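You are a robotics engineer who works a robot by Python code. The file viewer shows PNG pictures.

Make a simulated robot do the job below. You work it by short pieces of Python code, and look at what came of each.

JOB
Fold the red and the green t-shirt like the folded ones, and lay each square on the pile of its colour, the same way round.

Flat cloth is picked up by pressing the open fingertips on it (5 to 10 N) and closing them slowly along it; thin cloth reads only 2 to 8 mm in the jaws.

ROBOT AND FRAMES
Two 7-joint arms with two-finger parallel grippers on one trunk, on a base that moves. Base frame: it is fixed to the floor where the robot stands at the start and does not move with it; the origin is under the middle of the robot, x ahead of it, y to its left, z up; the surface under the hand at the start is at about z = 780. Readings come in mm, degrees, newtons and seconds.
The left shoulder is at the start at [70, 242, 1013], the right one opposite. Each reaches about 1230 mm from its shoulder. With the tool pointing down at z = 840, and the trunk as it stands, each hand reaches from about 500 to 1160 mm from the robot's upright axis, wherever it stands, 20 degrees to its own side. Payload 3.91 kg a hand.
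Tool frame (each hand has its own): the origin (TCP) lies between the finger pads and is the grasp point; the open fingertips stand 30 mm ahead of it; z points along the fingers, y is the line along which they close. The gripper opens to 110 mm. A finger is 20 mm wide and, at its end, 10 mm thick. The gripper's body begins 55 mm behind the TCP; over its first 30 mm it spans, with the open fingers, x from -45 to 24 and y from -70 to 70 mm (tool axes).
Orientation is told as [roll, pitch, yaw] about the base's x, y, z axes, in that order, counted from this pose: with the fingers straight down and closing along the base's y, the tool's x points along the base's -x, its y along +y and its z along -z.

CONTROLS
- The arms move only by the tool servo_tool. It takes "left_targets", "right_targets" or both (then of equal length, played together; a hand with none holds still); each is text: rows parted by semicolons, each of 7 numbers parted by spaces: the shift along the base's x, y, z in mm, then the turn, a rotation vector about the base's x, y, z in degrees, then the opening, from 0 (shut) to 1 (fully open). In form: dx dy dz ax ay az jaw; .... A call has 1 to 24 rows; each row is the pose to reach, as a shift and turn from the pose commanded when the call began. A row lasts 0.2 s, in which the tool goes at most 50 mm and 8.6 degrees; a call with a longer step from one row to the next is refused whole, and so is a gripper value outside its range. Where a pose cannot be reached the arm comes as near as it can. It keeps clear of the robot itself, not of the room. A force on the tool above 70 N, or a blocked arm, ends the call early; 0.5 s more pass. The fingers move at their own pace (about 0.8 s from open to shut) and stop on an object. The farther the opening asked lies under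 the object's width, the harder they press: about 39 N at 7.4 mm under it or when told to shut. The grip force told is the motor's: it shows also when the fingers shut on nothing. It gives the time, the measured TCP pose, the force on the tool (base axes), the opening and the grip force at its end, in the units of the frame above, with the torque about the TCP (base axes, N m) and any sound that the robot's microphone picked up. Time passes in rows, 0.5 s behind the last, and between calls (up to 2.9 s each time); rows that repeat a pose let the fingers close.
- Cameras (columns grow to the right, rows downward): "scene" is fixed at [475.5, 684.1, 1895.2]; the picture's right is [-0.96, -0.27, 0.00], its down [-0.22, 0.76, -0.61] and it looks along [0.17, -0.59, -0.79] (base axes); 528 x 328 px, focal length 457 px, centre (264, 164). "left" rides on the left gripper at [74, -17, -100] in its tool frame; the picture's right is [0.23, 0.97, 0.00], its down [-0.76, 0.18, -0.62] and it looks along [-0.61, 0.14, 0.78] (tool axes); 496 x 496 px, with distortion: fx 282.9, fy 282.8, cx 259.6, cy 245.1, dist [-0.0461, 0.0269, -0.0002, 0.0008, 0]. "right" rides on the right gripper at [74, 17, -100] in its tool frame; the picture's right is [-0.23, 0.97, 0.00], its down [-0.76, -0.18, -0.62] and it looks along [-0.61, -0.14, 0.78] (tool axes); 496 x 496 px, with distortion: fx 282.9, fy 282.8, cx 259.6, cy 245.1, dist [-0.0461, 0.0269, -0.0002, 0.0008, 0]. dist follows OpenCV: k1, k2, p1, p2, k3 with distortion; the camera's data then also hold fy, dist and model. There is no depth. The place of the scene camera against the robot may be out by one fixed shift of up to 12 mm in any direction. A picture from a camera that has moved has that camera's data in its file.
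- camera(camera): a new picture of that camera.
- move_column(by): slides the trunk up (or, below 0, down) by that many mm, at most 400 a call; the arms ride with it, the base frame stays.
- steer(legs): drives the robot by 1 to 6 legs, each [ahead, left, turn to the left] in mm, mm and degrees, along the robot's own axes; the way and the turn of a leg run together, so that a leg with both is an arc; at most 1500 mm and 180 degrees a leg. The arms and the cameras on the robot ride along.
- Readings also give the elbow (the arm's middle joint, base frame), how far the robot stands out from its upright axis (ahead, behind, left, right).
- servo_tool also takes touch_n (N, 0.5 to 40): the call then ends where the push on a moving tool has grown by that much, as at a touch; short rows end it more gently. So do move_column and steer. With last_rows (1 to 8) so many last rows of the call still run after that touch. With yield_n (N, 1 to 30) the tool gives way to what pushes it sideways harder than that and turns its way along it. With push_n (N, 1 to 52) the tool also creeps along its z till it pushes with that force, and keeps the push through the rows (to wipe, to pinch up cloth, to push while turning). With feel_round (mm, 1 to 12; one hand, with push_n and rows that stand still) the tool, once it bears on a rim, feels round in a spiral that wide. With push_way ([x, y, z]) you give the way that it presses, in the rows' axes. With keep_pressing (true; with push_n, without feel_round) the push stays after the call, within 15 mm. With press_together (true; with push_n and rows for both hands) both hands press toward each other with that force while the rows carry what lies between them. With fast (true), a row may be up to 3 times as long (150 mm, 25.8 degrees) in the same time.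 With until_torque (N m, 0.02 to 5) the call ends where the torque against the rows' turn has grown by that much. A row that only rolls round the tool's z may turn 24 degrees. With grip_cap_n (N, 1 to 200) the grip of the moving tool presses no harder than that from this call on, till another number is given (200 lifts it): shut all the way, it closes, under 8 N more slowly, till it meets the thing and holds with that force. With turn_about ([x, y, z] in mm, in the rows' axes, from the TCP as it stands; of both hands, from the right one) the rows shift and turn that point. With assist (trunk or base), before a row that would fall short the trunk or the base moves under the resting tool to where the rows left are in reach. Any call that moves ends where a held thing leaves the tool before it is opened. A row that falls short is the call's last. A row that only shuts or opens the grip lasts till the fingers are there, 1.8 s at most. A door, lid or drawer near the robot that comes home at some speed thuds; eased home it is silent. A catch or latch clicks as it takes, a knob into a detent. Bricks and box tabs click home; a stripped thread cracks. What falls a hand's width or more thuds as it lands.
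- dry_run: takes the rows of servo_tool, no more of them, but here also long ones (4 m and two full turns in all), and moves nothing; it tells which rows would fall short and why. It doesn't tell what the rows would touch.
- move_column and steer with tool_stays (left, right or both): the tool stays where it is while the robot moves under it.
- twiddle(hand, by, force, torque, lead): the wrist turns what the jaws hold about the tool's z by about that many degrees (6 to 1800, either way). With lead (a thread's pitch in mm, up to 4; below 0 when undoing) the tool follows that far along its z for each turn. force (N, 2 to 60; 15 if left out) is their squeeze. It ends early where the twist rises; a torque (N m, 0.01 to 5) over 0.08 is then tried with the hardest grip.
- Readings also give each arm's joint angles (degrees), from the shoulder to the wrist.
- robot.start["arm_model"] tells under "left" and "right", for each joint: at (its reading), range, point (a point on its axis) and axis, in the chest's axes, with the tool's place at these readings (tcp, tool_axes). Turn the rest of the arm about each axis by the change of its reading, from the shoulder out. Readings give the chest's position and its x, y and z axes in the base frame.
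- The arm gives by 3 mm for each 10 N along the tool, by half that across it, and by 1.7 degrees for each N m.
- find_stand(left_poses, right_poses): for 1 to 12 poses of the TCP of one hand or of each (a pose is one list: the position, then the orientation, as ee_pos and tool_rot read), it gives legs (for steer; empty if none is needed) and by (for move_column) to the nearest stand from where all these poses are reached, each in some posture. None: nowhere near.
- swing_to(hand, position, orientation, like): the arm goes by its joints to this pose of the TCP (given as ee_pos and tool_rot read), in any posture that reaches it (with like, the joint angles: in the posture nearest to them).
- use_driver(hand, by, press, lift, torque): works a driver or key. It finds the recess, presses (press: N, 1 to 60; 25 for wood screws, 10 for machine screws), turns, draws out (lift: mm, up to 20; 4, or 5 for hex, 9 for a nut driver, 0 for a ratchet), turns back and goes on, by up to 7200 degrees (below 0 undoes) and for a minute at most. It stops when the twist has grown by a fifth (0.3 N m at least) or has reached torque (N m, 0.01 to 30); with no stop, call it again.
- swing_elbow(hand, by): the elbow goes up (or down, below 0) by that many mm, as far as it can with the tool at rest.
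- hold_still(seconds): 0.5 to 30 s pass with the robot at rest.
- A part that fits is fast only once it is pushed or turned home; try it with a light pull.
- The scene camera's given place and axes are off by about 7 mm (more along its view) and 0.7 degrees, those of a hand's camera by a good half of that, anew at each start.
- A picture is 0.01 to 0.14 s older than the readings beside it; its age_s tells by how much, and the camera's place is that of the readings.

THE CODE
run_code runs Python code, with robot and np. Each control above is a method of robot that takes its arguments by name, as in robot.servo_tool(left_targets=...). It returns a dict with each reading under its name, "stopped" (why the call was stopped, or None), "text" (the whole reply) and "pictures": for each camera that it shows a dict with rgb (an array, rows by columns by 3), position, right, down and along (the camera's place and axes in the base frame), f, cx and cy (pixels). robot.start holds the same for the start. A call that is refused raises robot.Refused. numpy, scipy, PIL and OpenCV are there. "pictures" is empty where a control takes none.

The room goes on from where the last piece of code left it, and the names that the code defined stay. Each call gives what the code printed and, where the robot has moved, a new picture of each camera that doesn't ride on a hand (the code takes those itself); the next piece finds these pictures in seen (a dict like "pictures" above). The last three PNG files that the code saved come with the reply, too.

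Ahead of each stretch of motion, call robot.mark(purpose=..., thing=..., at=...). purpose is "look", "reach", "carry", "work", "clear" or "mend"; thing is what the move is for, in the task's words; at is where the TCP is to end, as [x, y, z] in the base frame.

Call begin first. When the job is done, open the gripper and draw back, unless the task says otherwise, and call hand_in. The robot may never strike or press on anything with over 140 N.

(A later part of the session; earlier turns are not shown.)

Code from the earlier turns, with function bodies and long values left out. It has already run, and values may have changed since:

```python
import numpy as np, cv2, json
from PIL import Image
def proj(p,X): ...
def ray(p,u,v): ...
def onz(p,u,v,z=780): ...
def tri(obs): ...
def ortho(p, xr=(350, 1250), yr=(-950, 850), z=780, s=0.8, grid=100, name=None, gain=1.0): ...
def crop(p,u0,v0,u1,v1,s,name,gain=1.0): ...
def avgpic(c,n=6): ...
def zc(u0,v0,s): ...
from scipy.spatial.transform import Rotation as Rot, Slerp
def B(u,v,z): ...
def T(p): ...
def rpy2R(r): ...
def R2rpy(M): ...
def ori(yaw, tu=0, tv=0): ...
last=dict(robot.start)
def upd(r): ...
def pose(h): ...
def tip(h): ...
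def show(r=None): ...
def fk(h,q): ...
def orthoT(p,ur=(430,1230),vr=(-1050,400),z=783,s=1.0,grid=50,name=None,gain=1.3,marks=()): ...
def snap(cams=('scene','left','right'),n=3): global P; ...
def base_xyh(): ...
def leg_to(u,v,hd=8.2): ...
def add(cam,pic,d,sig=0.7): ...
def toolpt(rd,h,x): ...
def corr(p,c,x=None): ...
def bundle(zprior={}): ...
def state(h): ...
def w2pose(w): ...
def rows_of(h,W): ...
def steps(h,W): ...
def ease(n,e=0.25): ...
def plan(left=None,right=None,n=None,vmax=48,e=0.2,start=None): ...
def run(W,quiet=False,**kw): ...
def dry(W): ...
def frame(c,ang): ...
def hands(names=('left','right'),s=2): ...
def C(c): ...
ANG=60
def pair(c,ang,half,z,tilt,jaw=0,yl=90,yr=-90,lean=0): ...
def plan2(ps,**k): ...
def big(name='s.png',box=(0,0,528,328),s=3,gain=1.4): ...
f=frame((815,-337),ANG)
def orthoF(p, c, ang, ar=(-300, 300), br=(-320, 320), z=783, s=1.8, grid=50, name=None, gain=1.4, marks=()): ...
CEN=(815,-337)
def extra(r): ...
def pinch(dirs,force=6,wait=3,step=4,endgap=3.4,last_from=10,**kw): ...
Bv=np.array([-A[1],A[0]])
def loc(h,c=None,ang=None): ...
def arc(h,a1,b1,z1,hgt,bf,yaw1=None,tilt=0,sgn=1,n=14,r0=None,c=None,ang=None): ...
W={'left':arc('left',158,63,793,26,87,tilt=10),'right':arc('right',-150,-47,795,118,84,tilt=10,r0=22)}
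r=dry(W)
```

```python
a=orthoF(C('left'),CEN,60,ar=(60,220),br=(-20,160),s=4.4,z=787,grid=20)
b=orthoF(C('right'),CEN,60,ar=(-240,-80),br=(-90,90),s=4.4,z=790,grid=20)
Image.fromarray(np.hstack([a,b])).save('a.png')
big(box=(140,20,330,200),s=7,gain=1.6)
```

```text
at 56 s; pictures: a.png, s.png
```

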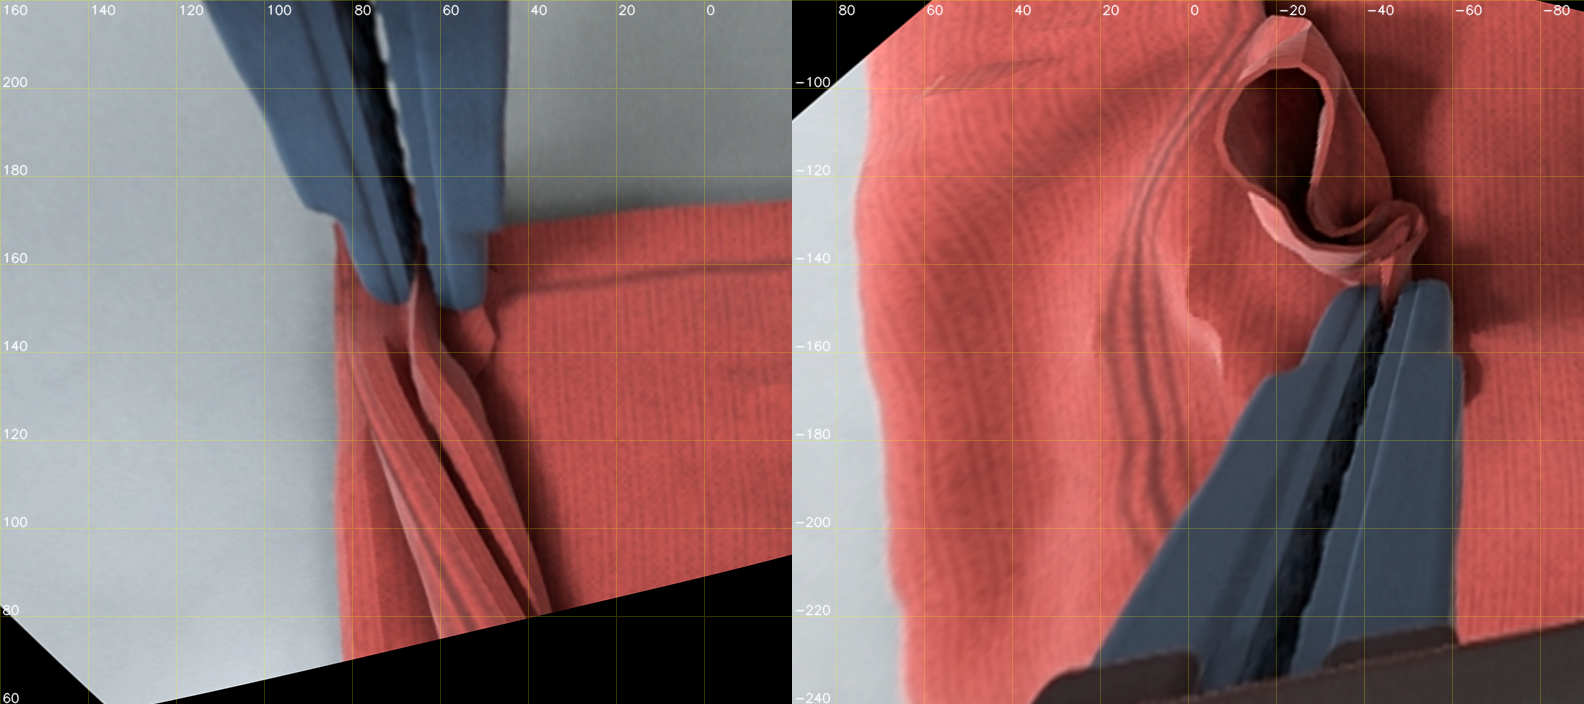

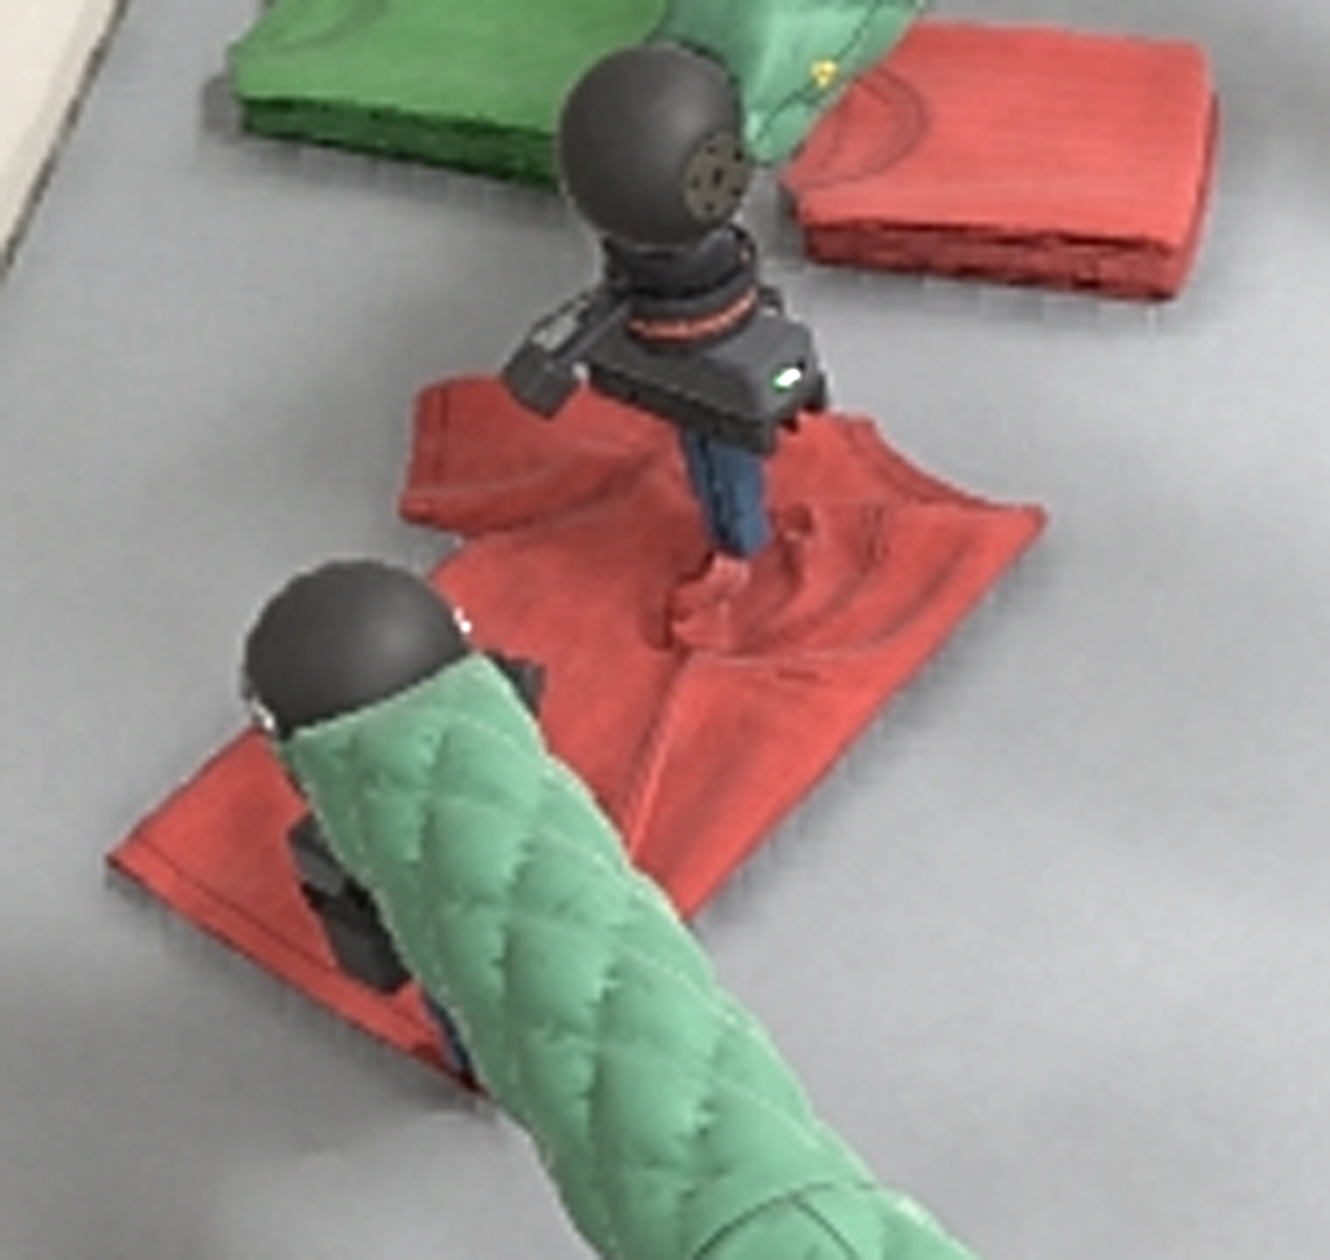

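```python
_pose=pose
def cpose(h):
    p,M=_pose(h); F=np.array(last[h+'_contact_force']); fz=-F@M[:,2]
    return (p+0.42*fz*M[:,2] if fz>2.5 else p),M
def rows_of(h,W):
    p0,M0=cpose(h); out=[]; prev=np.zeros(3)
    for w in W:
        p,M=w2pose(w); rv=Rot.from_matrix(M@M0.T).as_rotvec()
        a=np.linalg.norm(rv)
        if a>1e-6:
            alt=rv/a*(a-2*np.pi)
            if np.linalg.norm(alt-prev)<np.linalg.norm(rv-prev): rv=alt
        prev=rv
        out.append(' '.join(f'{x:.2f}' for x in np.r_[p-p0,np.degrees(rv)])+f' {np.clip(w[6]/110,0,1):.4f}')
    return '; '.join(out)
robot.mark(purpose='mend',thing='near fold of the red t-shirt',at=B(*f(-150,-2),826).round().tolist())
W=plan(left=[[*f(159,80),802,60,0,0,0],[*f(159,108),800,60,0,0,0],[*f(159,102),800,60,0,0,0],[*f(159,93),794,60,0,0,0]],
       right=[[*f(-151,5),850,-120,0,0,0],[*f(-151,95),878,-120,0,0,0],[*f(-151,45),850,-120,0,0,0],[*f(-151,-3),797,-120,0,0,0]],vmax=28)
print(len(W['left'])); run(W); print(loc('left'),loc('right')); hands()
a=orthoF(C('left'),CEN,60,ar=(60,220),br=(-20,160),s=4.4,z=787,grid=20)
b=orthoF(C('right'),CEN,60,ar=(-240,-80),br=(-60,120),s=4.4,z=790,grid=20)
Image.fromarray(np.hstack([a,b])).save('b.png')
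orthoF(C('scene'),CEN,60,ar=(-320,220),z=786,name='a.png')
```

```text
17
stopped: None t 59.5
left tip(u,v,z) [ 814.3 -152.5  793.3] rot [0.1, 0.2, 68.2] F [-0.2, 0.1, 0.2] gap 3.4 gf 17.6 q [95.6, 41.8, -96.6, 98.4, -86.6, 86.2, -63.9]
right tip(u,v,z) [ 742.3 -469.   796.6] rot [-0.1, 0.3, -111.8] F [0.0, 0.0, 0.7] gap 2.8 gf 30.1 q [114.2, 37.5, -119.8, 108.6, -76.3, 70.3, 4.1]
  > left joints allow a turn about the tool's z of: [100.0, -250.0]
  > right joints allow a turn about the tool's z of: [180.0, -170.0]
[159.4  92.9 793.3] [-150.7   -3.   796.6]
at 60 s; pictures: scene, hands.png, b.png, a.png
```

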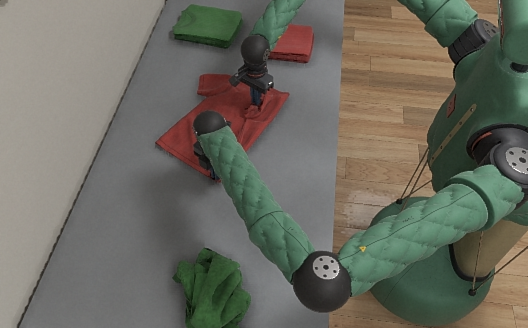

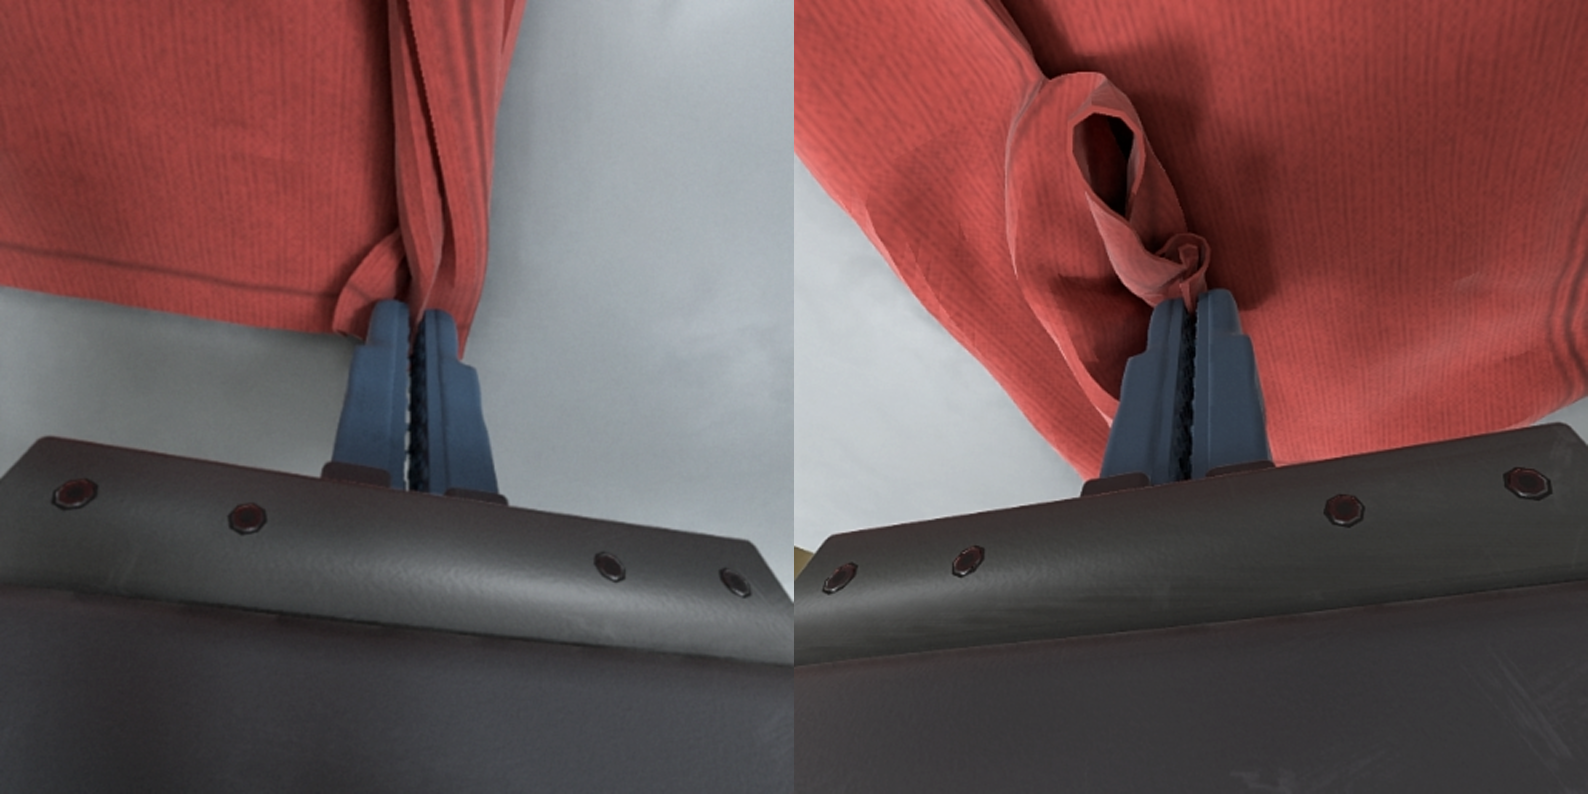

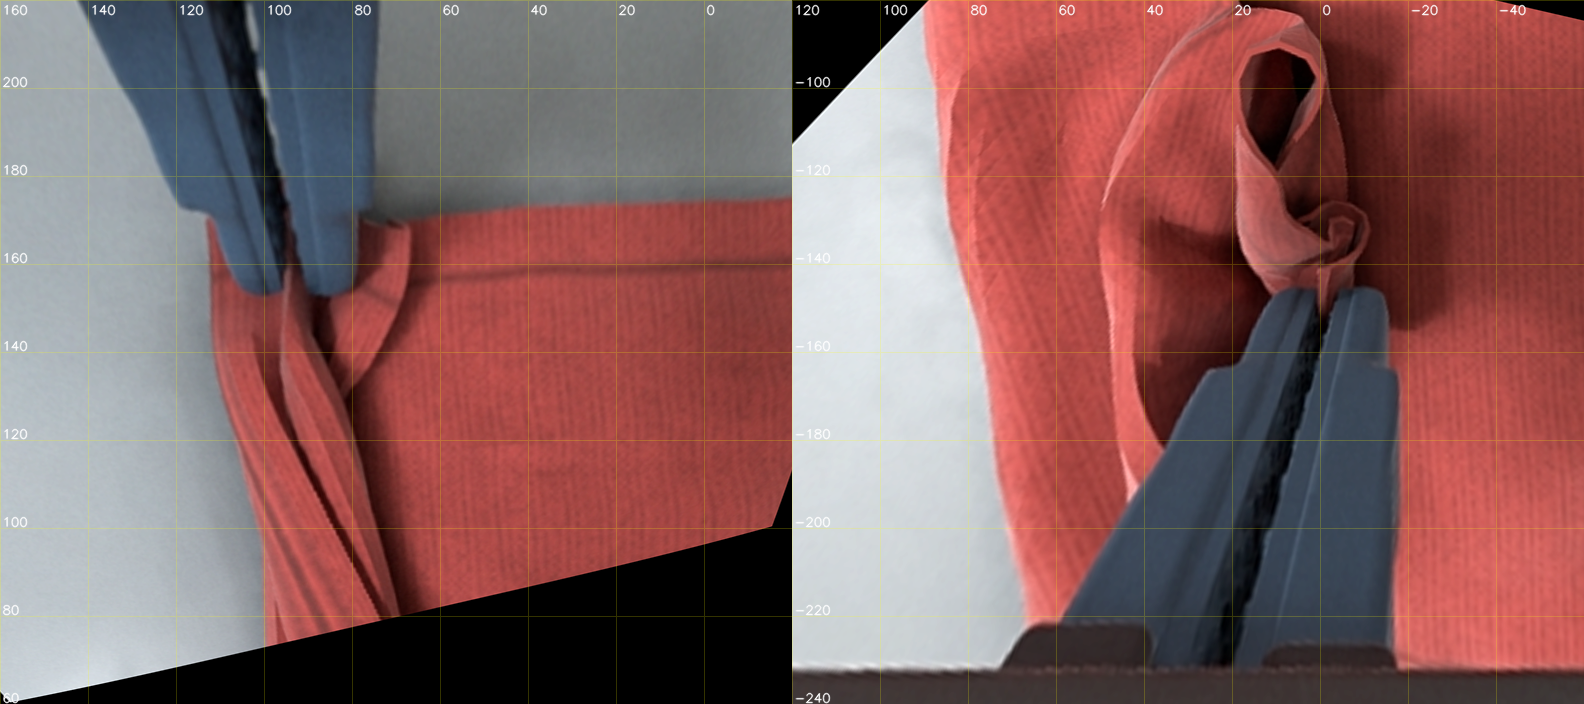

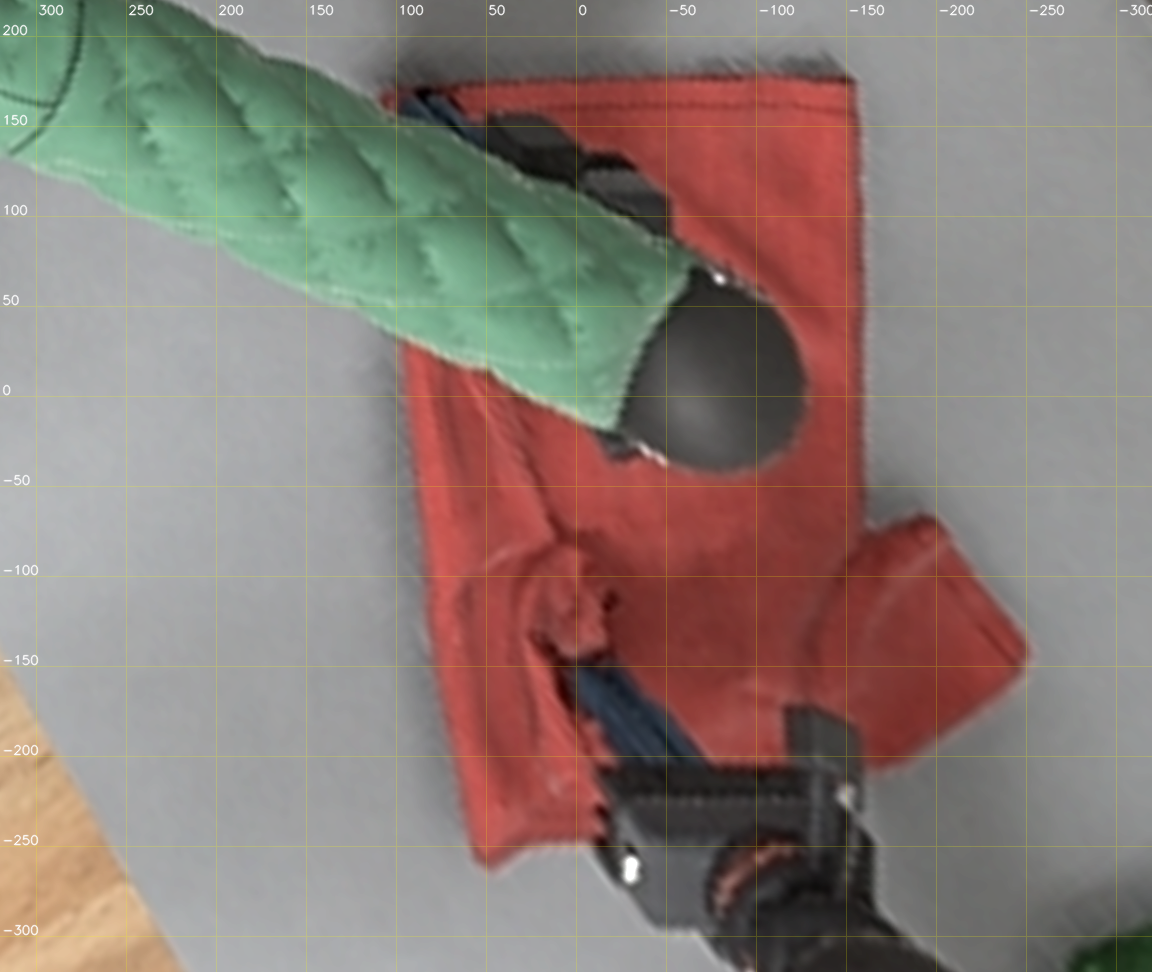

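```python
robot.mark(purpose='mend',thing='near fold of the red t-shirt',at=B(*f(-172,-6),826).round().tolist())
W=plan(left=[[*f(159,100),798,60,0,0,0],[*f(159,108),797,60,0,0,0],[*f(159,111),794,60,0,0,0],[*f(159,112),792,60,0,0,0]],
       right=[[*f(-162,20),850,-120,0,0,0],[*f(-172,90),878,-120,0,0,0],[*f(-176,160),843,-120,0,0,0],[*f(-177,186),800,-120,0,0,0]],vmax=34)
print(len(W['left'])); run(W); print(loc('left'),loc('right')); hands()
orthoF(C('scene'),CEN,60,ar=(-320,220),z=784,name='a.png')
orthoF(C('right'),CEN,60,ar=(-290,-70),br=(40,280),s=4,z=785,grid=20,name='b.png')
```

```text
10
stopped: None t 62.7
left tip(u,v,z) [ 797.6 -143.3  792.4] rot [0.1, 0.2, 68.2] F [-0.3, -0.4, -0.2] gap 3.4 gf 17.6 q [96.3, 43.5, -97.7, 101.0, -86.4, 85.6, -63.1]
right tip(u,v,z) [ 565.4 -397.   800.9] rot [0.3, -0.1, -111.7] F [0.7, 1.0, 0.3] gap 2.8 gf 30.6 q [118.6, 34.2, -119.3, 129.1, -79.2, 66.5, 26.8]
  > left joints allow a turn about the tool's z of: [100.0, -230.0]
  > right joints allow a turn about the tool's z of: [160.0, -200.0]
[159.1 111.9 792.4] [-176.8  186.2  800.9]
at 63 s; pictures: scene, hands.png, a.png, b.png
```

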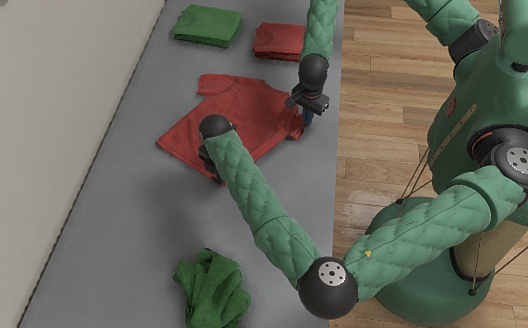

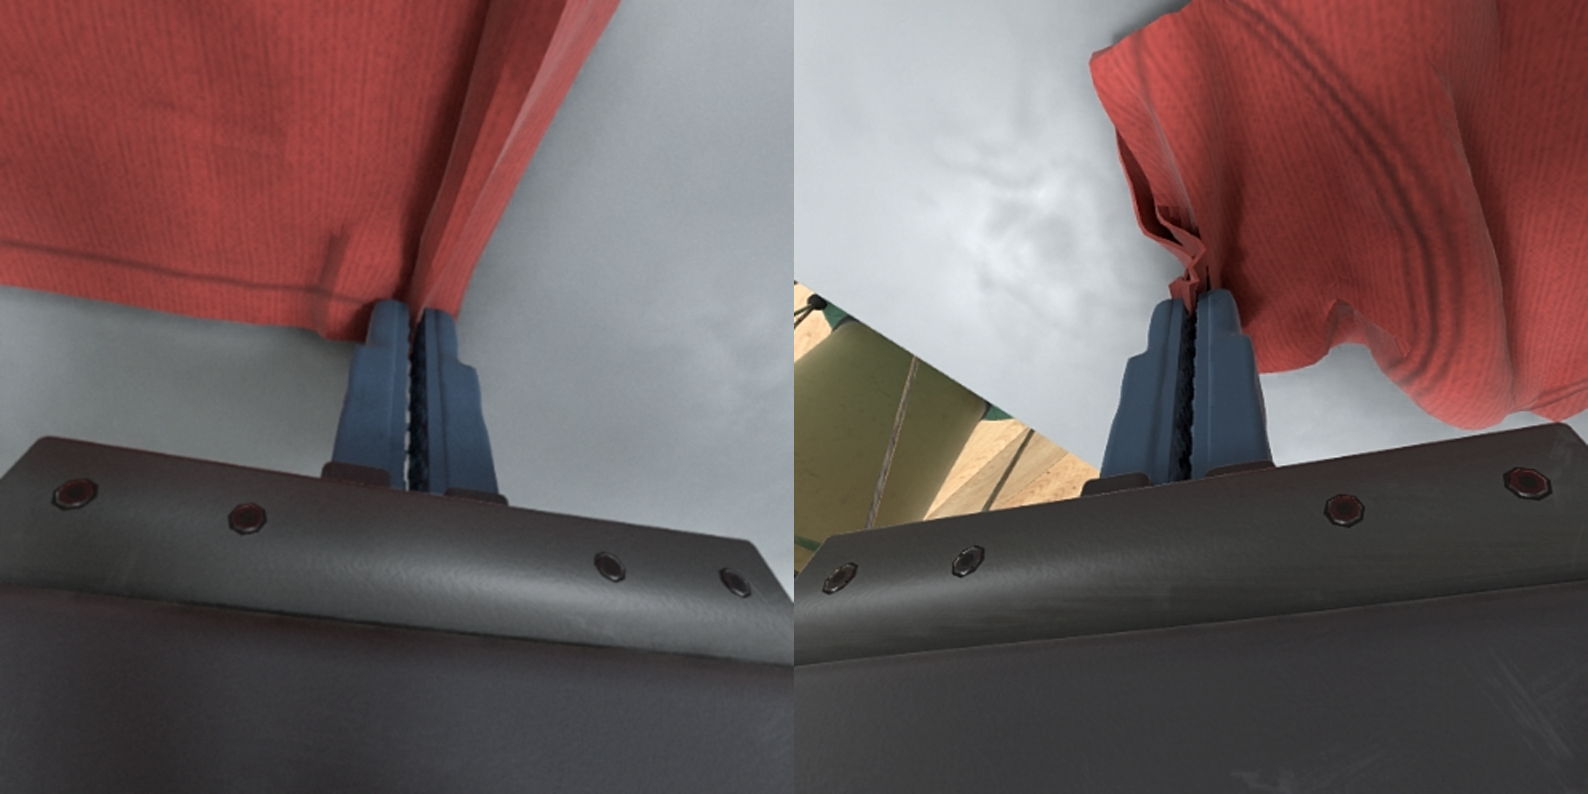

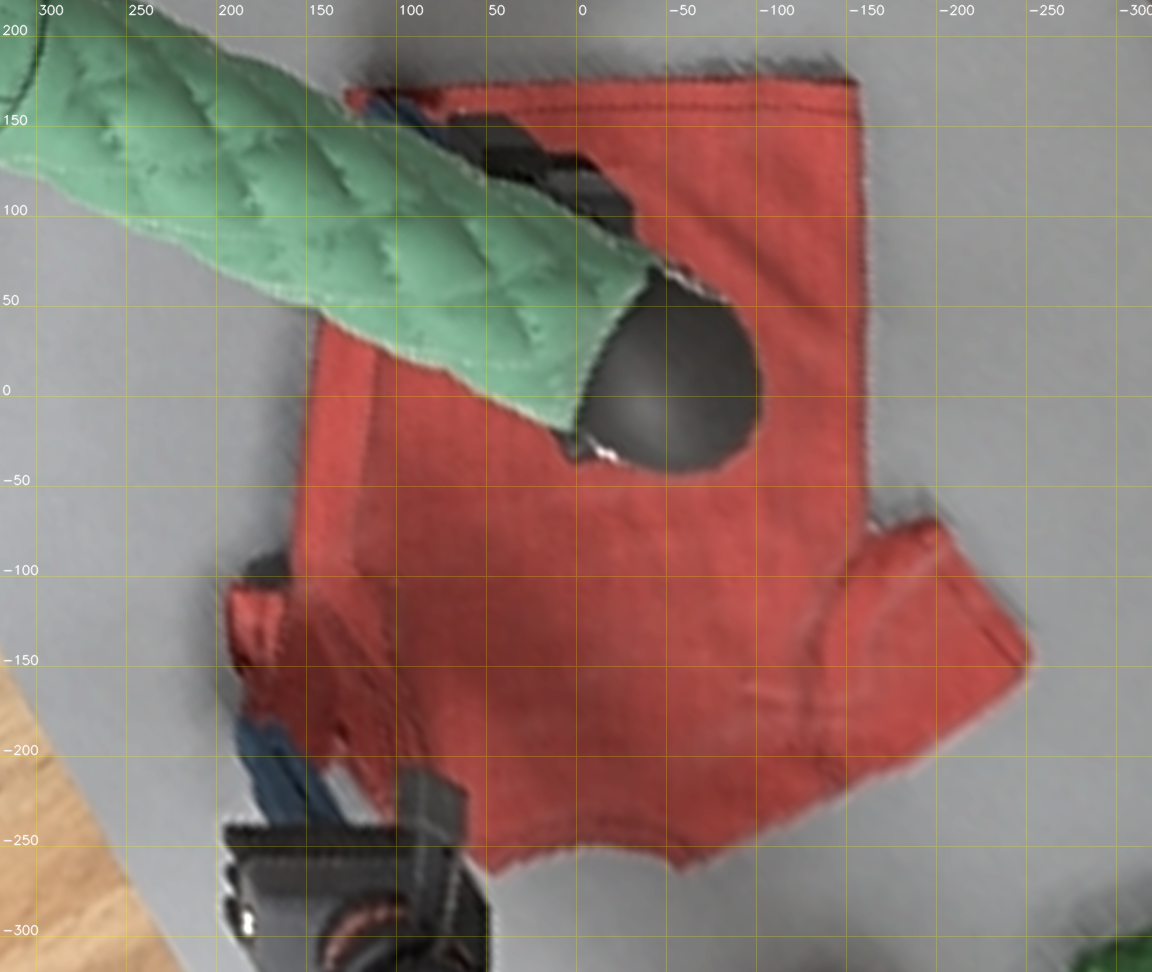

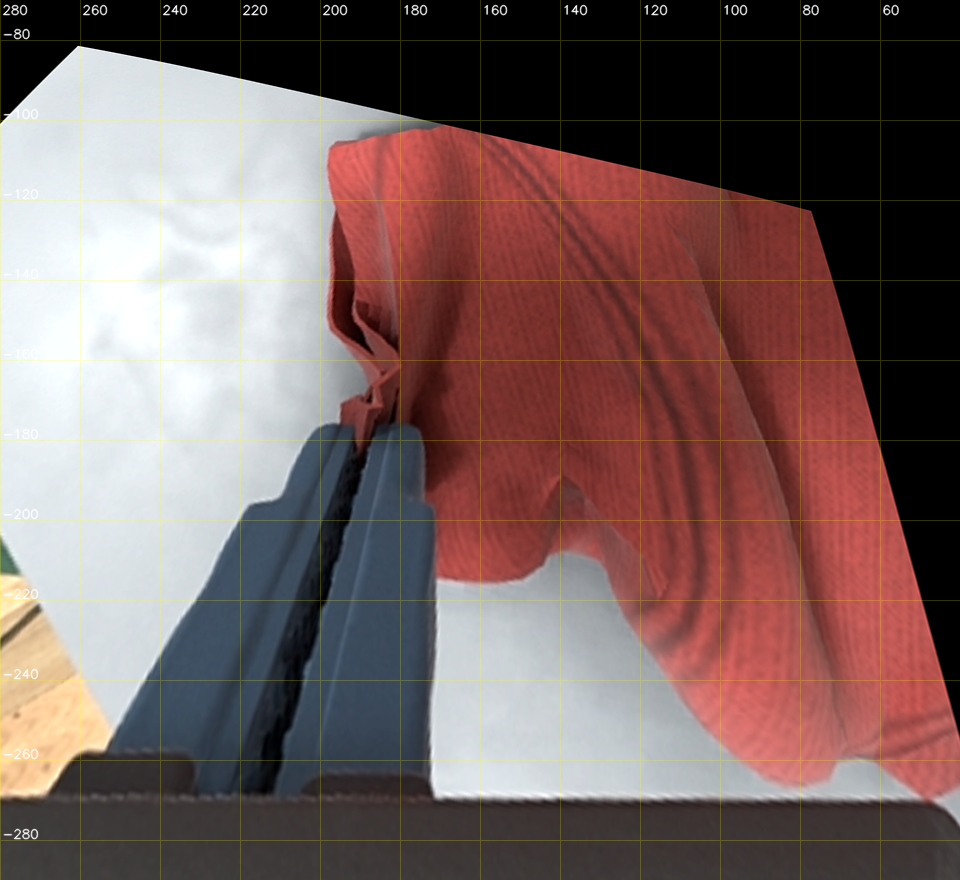

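```python
robot.mark(purpose='mend',thing='near sleeve of the red t-shirt',at=B(*f(-153,214),822).round().tolist())
W=plan(left=[[*f(159,116),791,60,0,0,0]],right=[[*f(-153,214),792,-120,0,0,0]],n=4)
run(W); print(loc('left'),loc('right')); hands()
orthoF(C('scene'),CEN,60,ar=(-320,220),z=784,name='a.png')
orthoF(C('right'),CEN,60,ar=(-270,-50),br=(40,280),s=4,z=785,grid=20,name='b.png')
```

```text
stopped: None t 64.0
left tip(u,v,z) [ 794.3 -141.7  790.9] rot [0.0, -0.4, 68.2] F [0.1, 0.0, -0.1] gap 3.4 gf 17.1 q [96.5, 43.7, -97.9, 101.7, -87.0, 85.7, -62.6]
right tip(u,v,z) [ 552.6 -362.7  791.7] rot [0.0, 0.1, -111.6] F [0.1, -0.2, 0.1] gap 2.8 gf 30.6 q [117.6, 30.2, -118.3, 128.9, -79.5, 65.0, 30.6]
  > left joints allow a turn about the tool's z of: [100.0, -230.0]
  > right joints allow a turn about the tool's z of: [160.0, -200.0]
[158.7 115.6 790.9] [-153.4  214.4  791.7]
at 64 s; pictures: scene, hands.png, a.png, b.png
```

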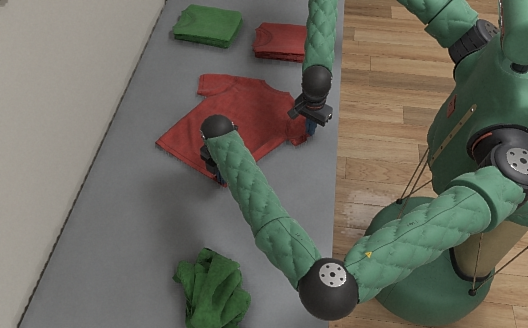

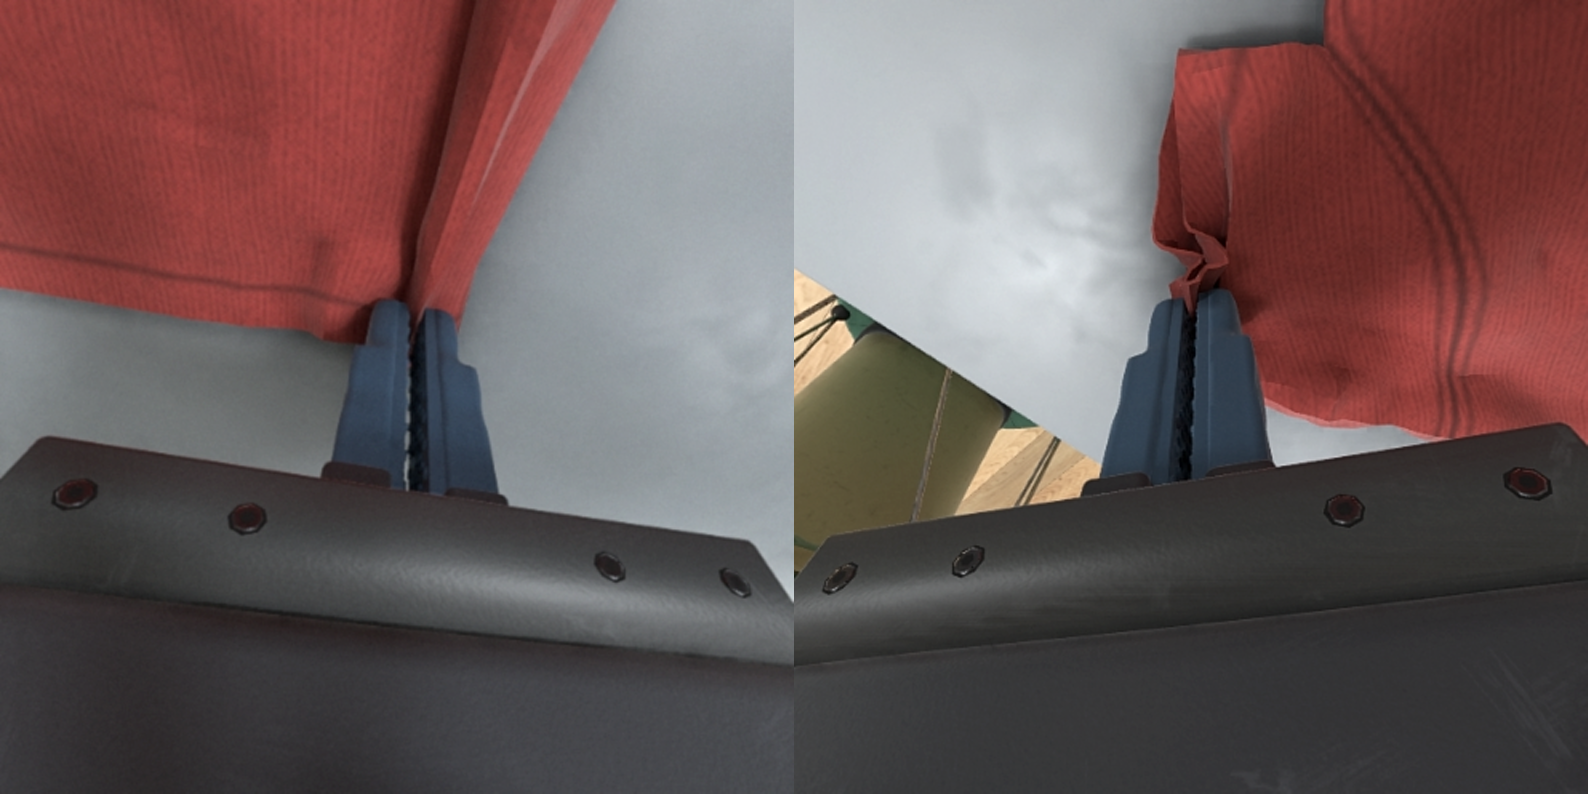

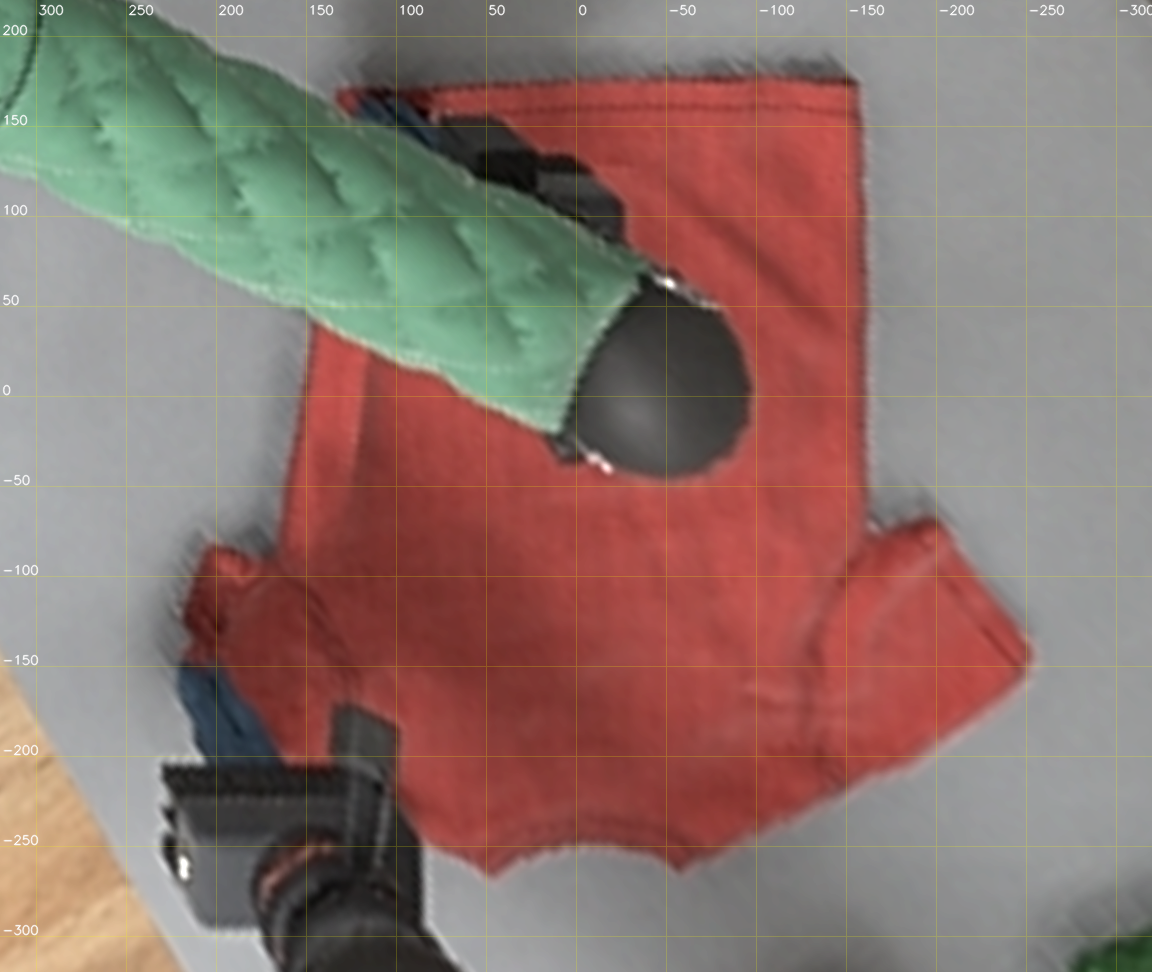

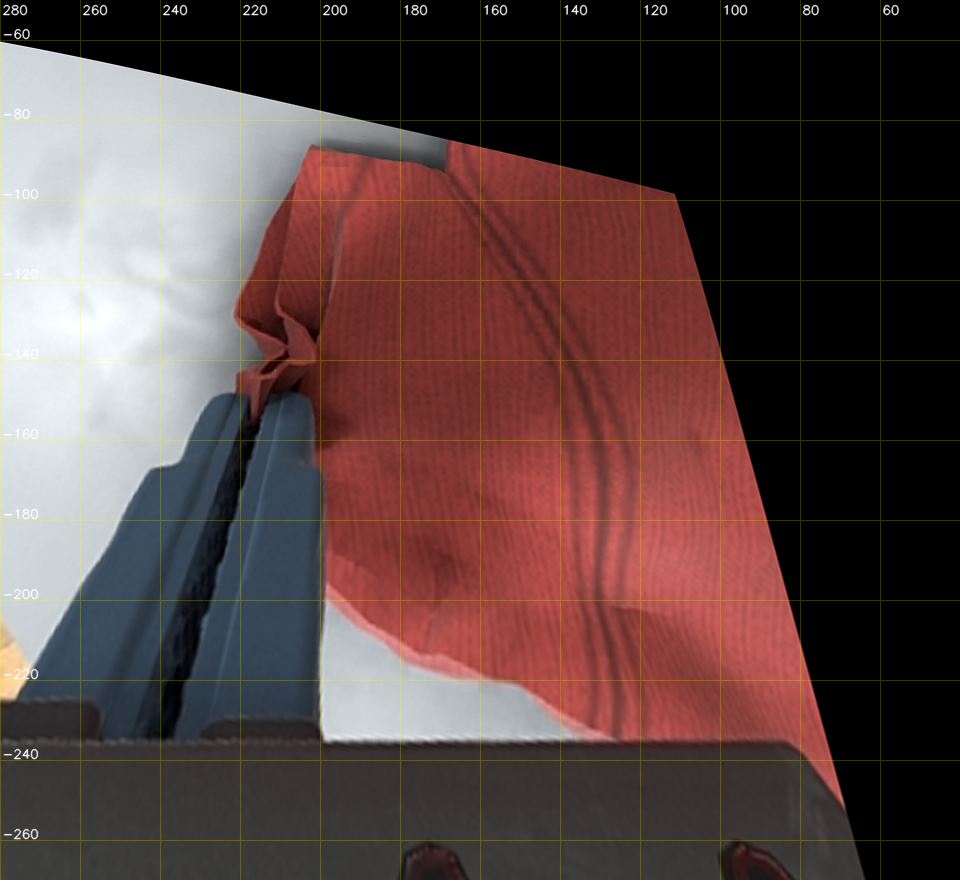

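```python
robot.mark(purpose='work',thing='near side of the red t-shirt (fold)',at=B(*f(-152,-29),826).round().tolist())
W=plan(left=[[*f(159,113),797,60,0,0,0],[*f(159,105),802,60,0,0,0],[*f(159,97),801,60,0,0,0],[*f(159,91),797,60,0,0,0],[*f(159,86),793,60,0,0,0]],
       right=[[*f(-153,175),826,-120,0,0,0],[*f(-153,105),848,-120,0,0,0],[*f(-152,45),838,-120,0,0,0],[*f(-152,2),813,-120,0,0,0],[*f(-152,-29),797,-120,0,0,0]],vmax=24)
print(len(W['left']))
run(W); print(loc('left'),loc('right')); hands()
orthoF(C('scene'),CEN,60,ar=(-320,220),z=787,name='a.png')
a=orthoF(C('left'),CEN,60,ar=(60,220),br=(-20,160),s=4.4,z=787,grid=20)
b=orthoF(C('right'),CEN,60,ar=(-240,-80),br=(-60,120),s=4.4,z=790,grid=20)
Image.fromarray(np.hstack([a,b])).save('b.png')
```

```text
14
stopped: None t 67.4
left tip(u,v,z) [ 819.7 -156.9  793.9] rot [-0.3, 0.1, 68.2] F [-0.6, -0.2, 0.2] gap 3.4 gf 17.6 q [96.0, 41.2, -97.2, 97.8, -86.5, 85.6, -63.9]
right tip(u,v,z) [ 764.9 -483.2  796.7] rot [-0.1, 0.2, -112.1] F [-0.1, 0.6, 0.0] gap 2.8 gf 30.3 q [113.8, 37.7, -120.0, 105.6, -75.6, 70.8, 1.2]
  > left joints allow a turn about the tool's z of: [100.0, -240.0]
  > right joints allow a turn about the tool's z of: [180.0, -170.0]
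[158.3  85.9 793.9] [-151.7  -29.7  796.7]
at 67 s; pictures: scene, hands.png, a.png, b.png
```

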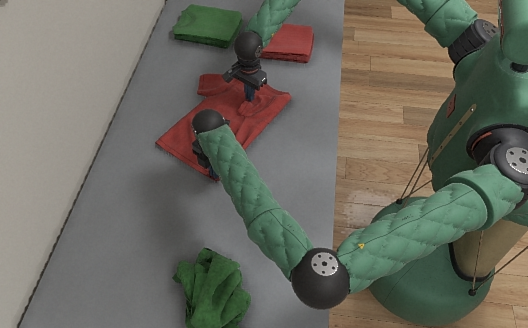

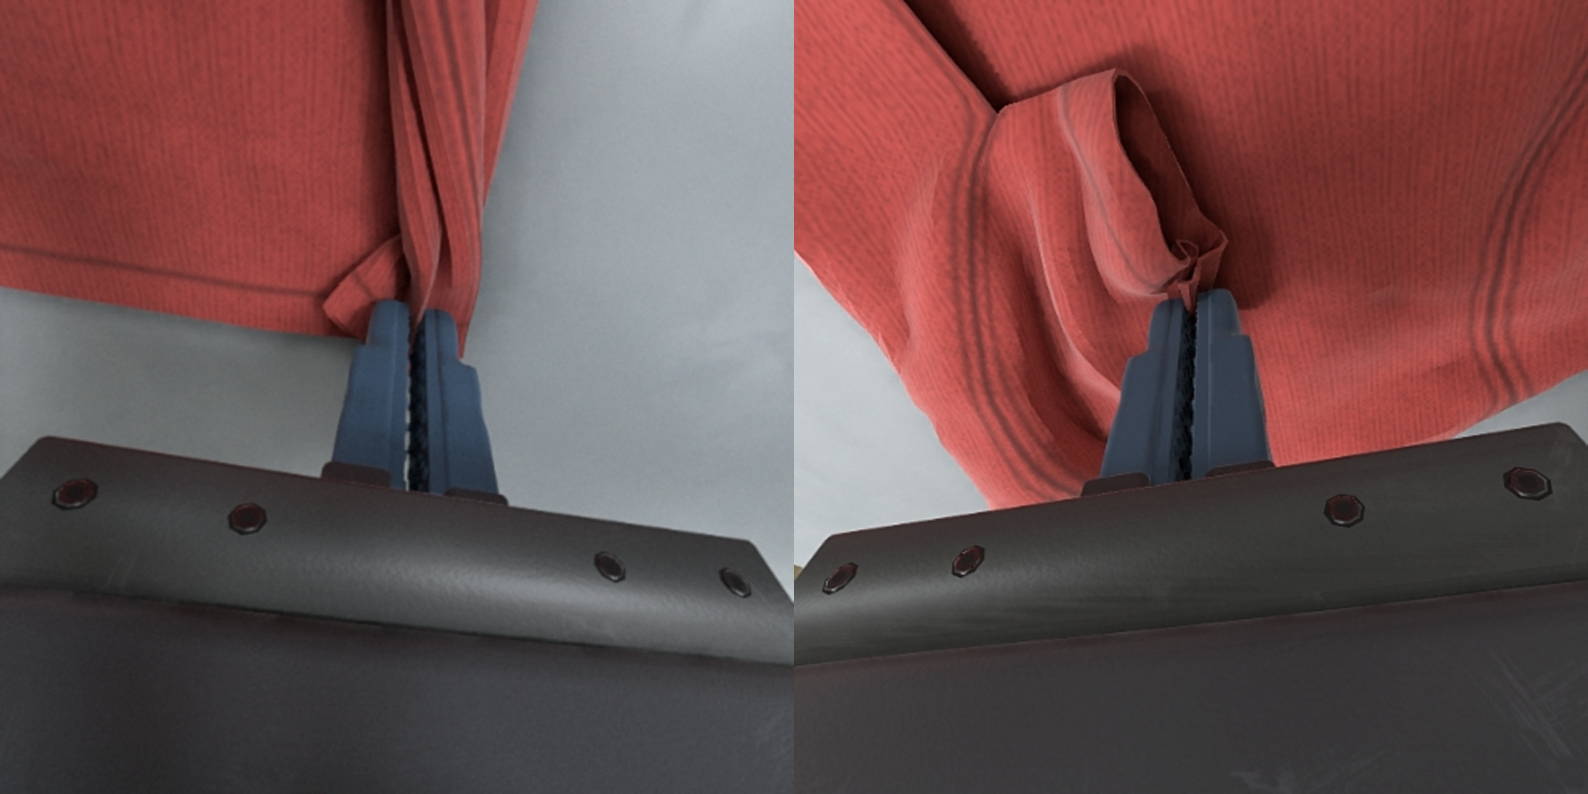

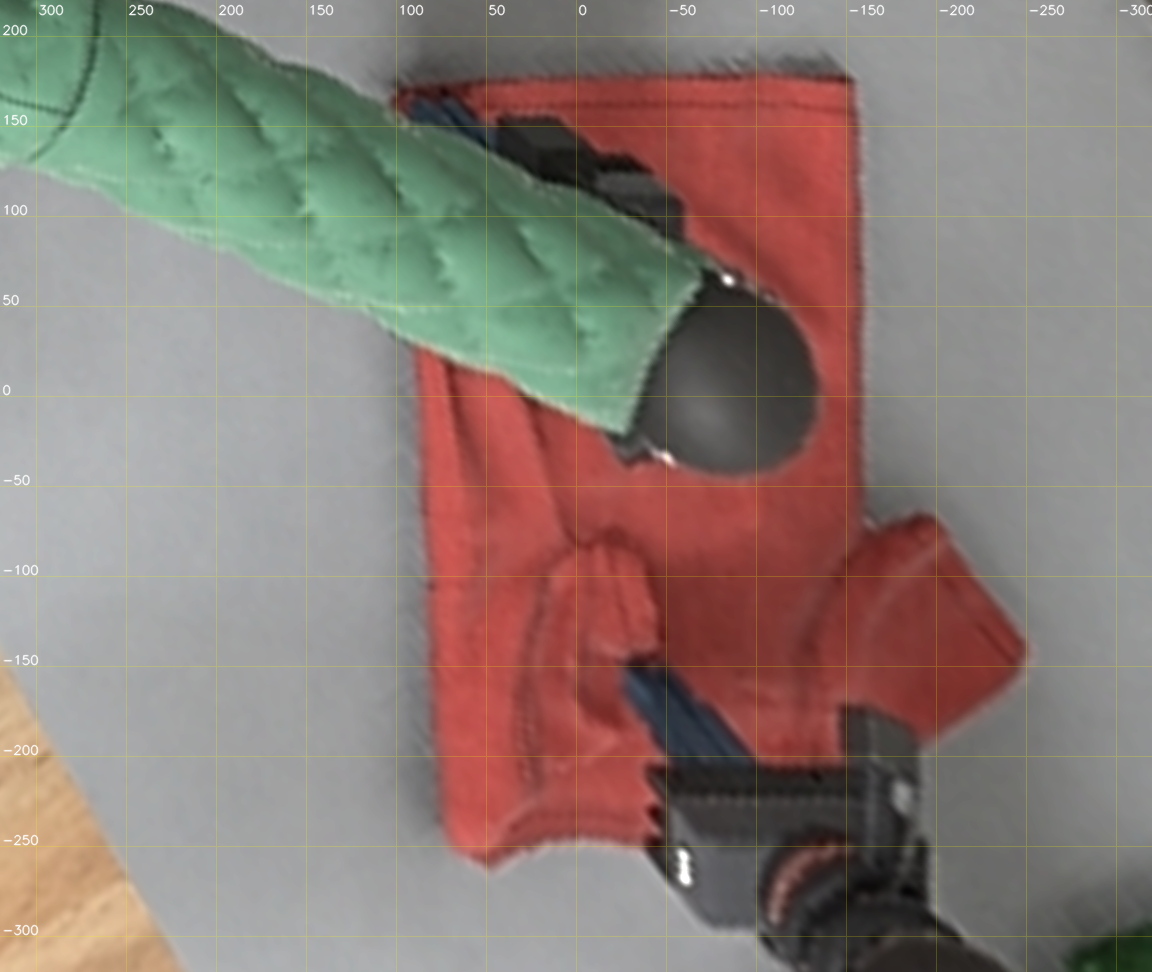

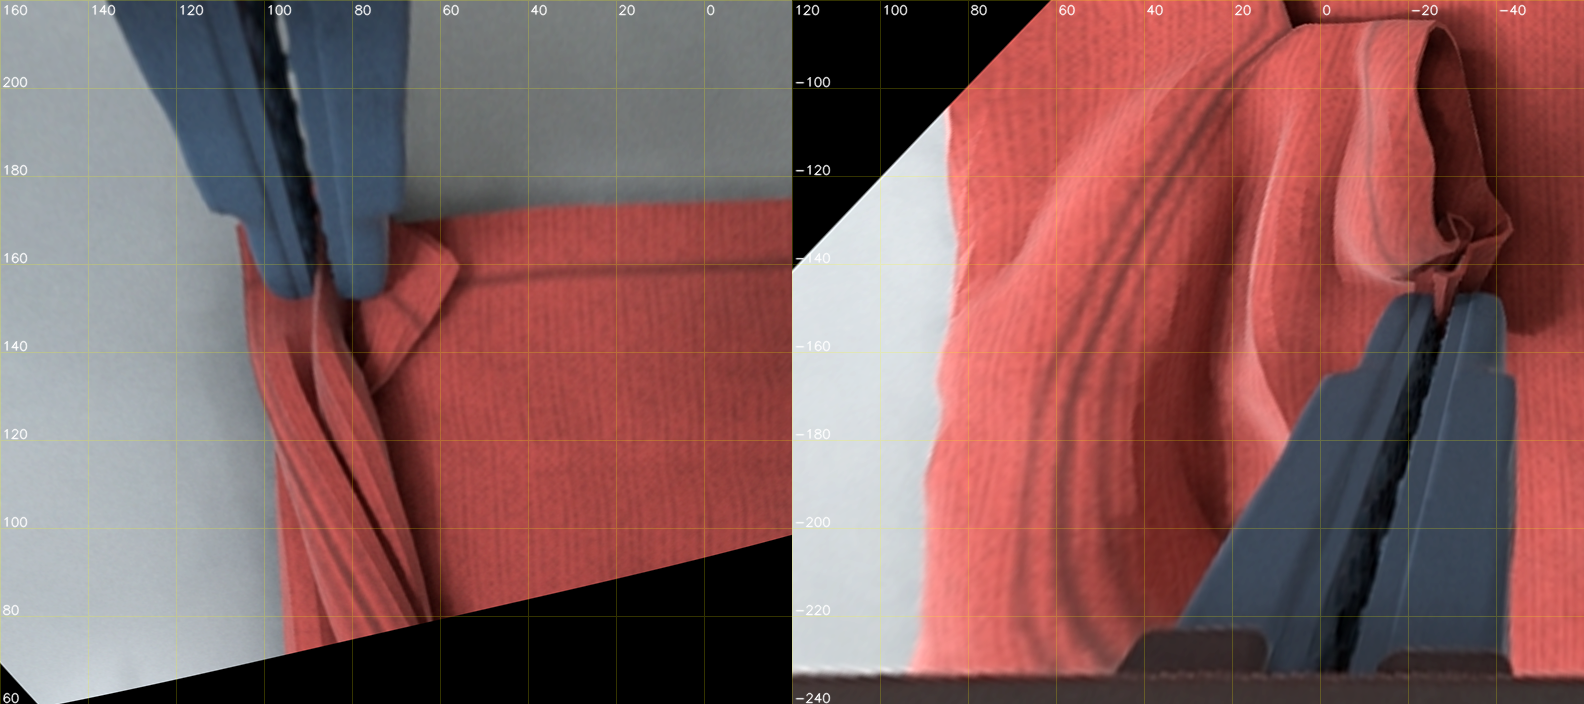

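```python
robot.mark(purpose='clear',thing='near side of the red t-shirt',at=B(*f(-140,-130),900).round().tolist())
W0={'left':np.array([[*f(158,87),795,60,0,0,44]]),'right':np.array([[*f(-151,-29),797,-120,0,0,44]])}
W1=plan(left=[[*f(157,70),792,60,0,0,44],[*f(157,45),790,60,0,0,44],[*f(157,5),789,60,0,0,44],[*f(155,-20),810,60,0,0,40],[*f(150,-50),880,60,0,0,34]],
        right=[[*f(-150,-48),793,-120,0,0,44],[*f(-149,-70),791,-120,0,0,44],[*f(-148,-102),790,-120,0,0,44],[*f(-145,-122),812,-120,0,0,40],[*f(-140,-140),880,-120,0,0,34]],
        start={h:W0[h][-1] for h in W0},vmax=20,e=0.1)
W={h:np.vstack([W0[h],W0[h],W1[h]]) for h in W0}; print(len(W['left']))
run(W); print(loc('left'),loc('right')); hands()
orthoF(C('scene'),CEN,60,ar=(-320,220),z=787,name='a.png')
a=orthoF(C('left'),CEN,60,ar=(20,220),br=(-180,130),s=2.6,z=787,grid=20)
b=orthoF(C('right'),CEN,60,ar=(-260,-60),br=(-270,40),s=2.6,z=787,grid=20)
Image.fromarray(np.hstack([a,b])).save('b.png')
```

```text
13
stopped: None t 71.1
left tip(u,v,z) [ 932.6 -230.8  879.3] rot [0.3, 0.0, 68.3] F [0.1, 0.1, 0.0] gap 35.3 gf 0.1 q [99.4, 26.8, -94.7, 75.8, -82.1, 91.4, -71.4]
right tip(u,v,z) [ 865.1 -528.2  880. ] rot [-0.4, -0.3, -111.7] F [-0.2, 0.0, -0.2] gap 35.6 gf 0.1 q [115.2, 35.7, -117.1, 89.8, -69.5, 79.0, -12.7]
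  > left joints allow a turn about the tool's z of: [100.0, -260.0]
  > right joints allow a turn about the tool's z of: [190.0, -160.0]
[150.7 -48.7 879.3] [-140.5 -138.9  880. ]
at 71 s; pictures: scene, hands.png, a.png, b.png
```

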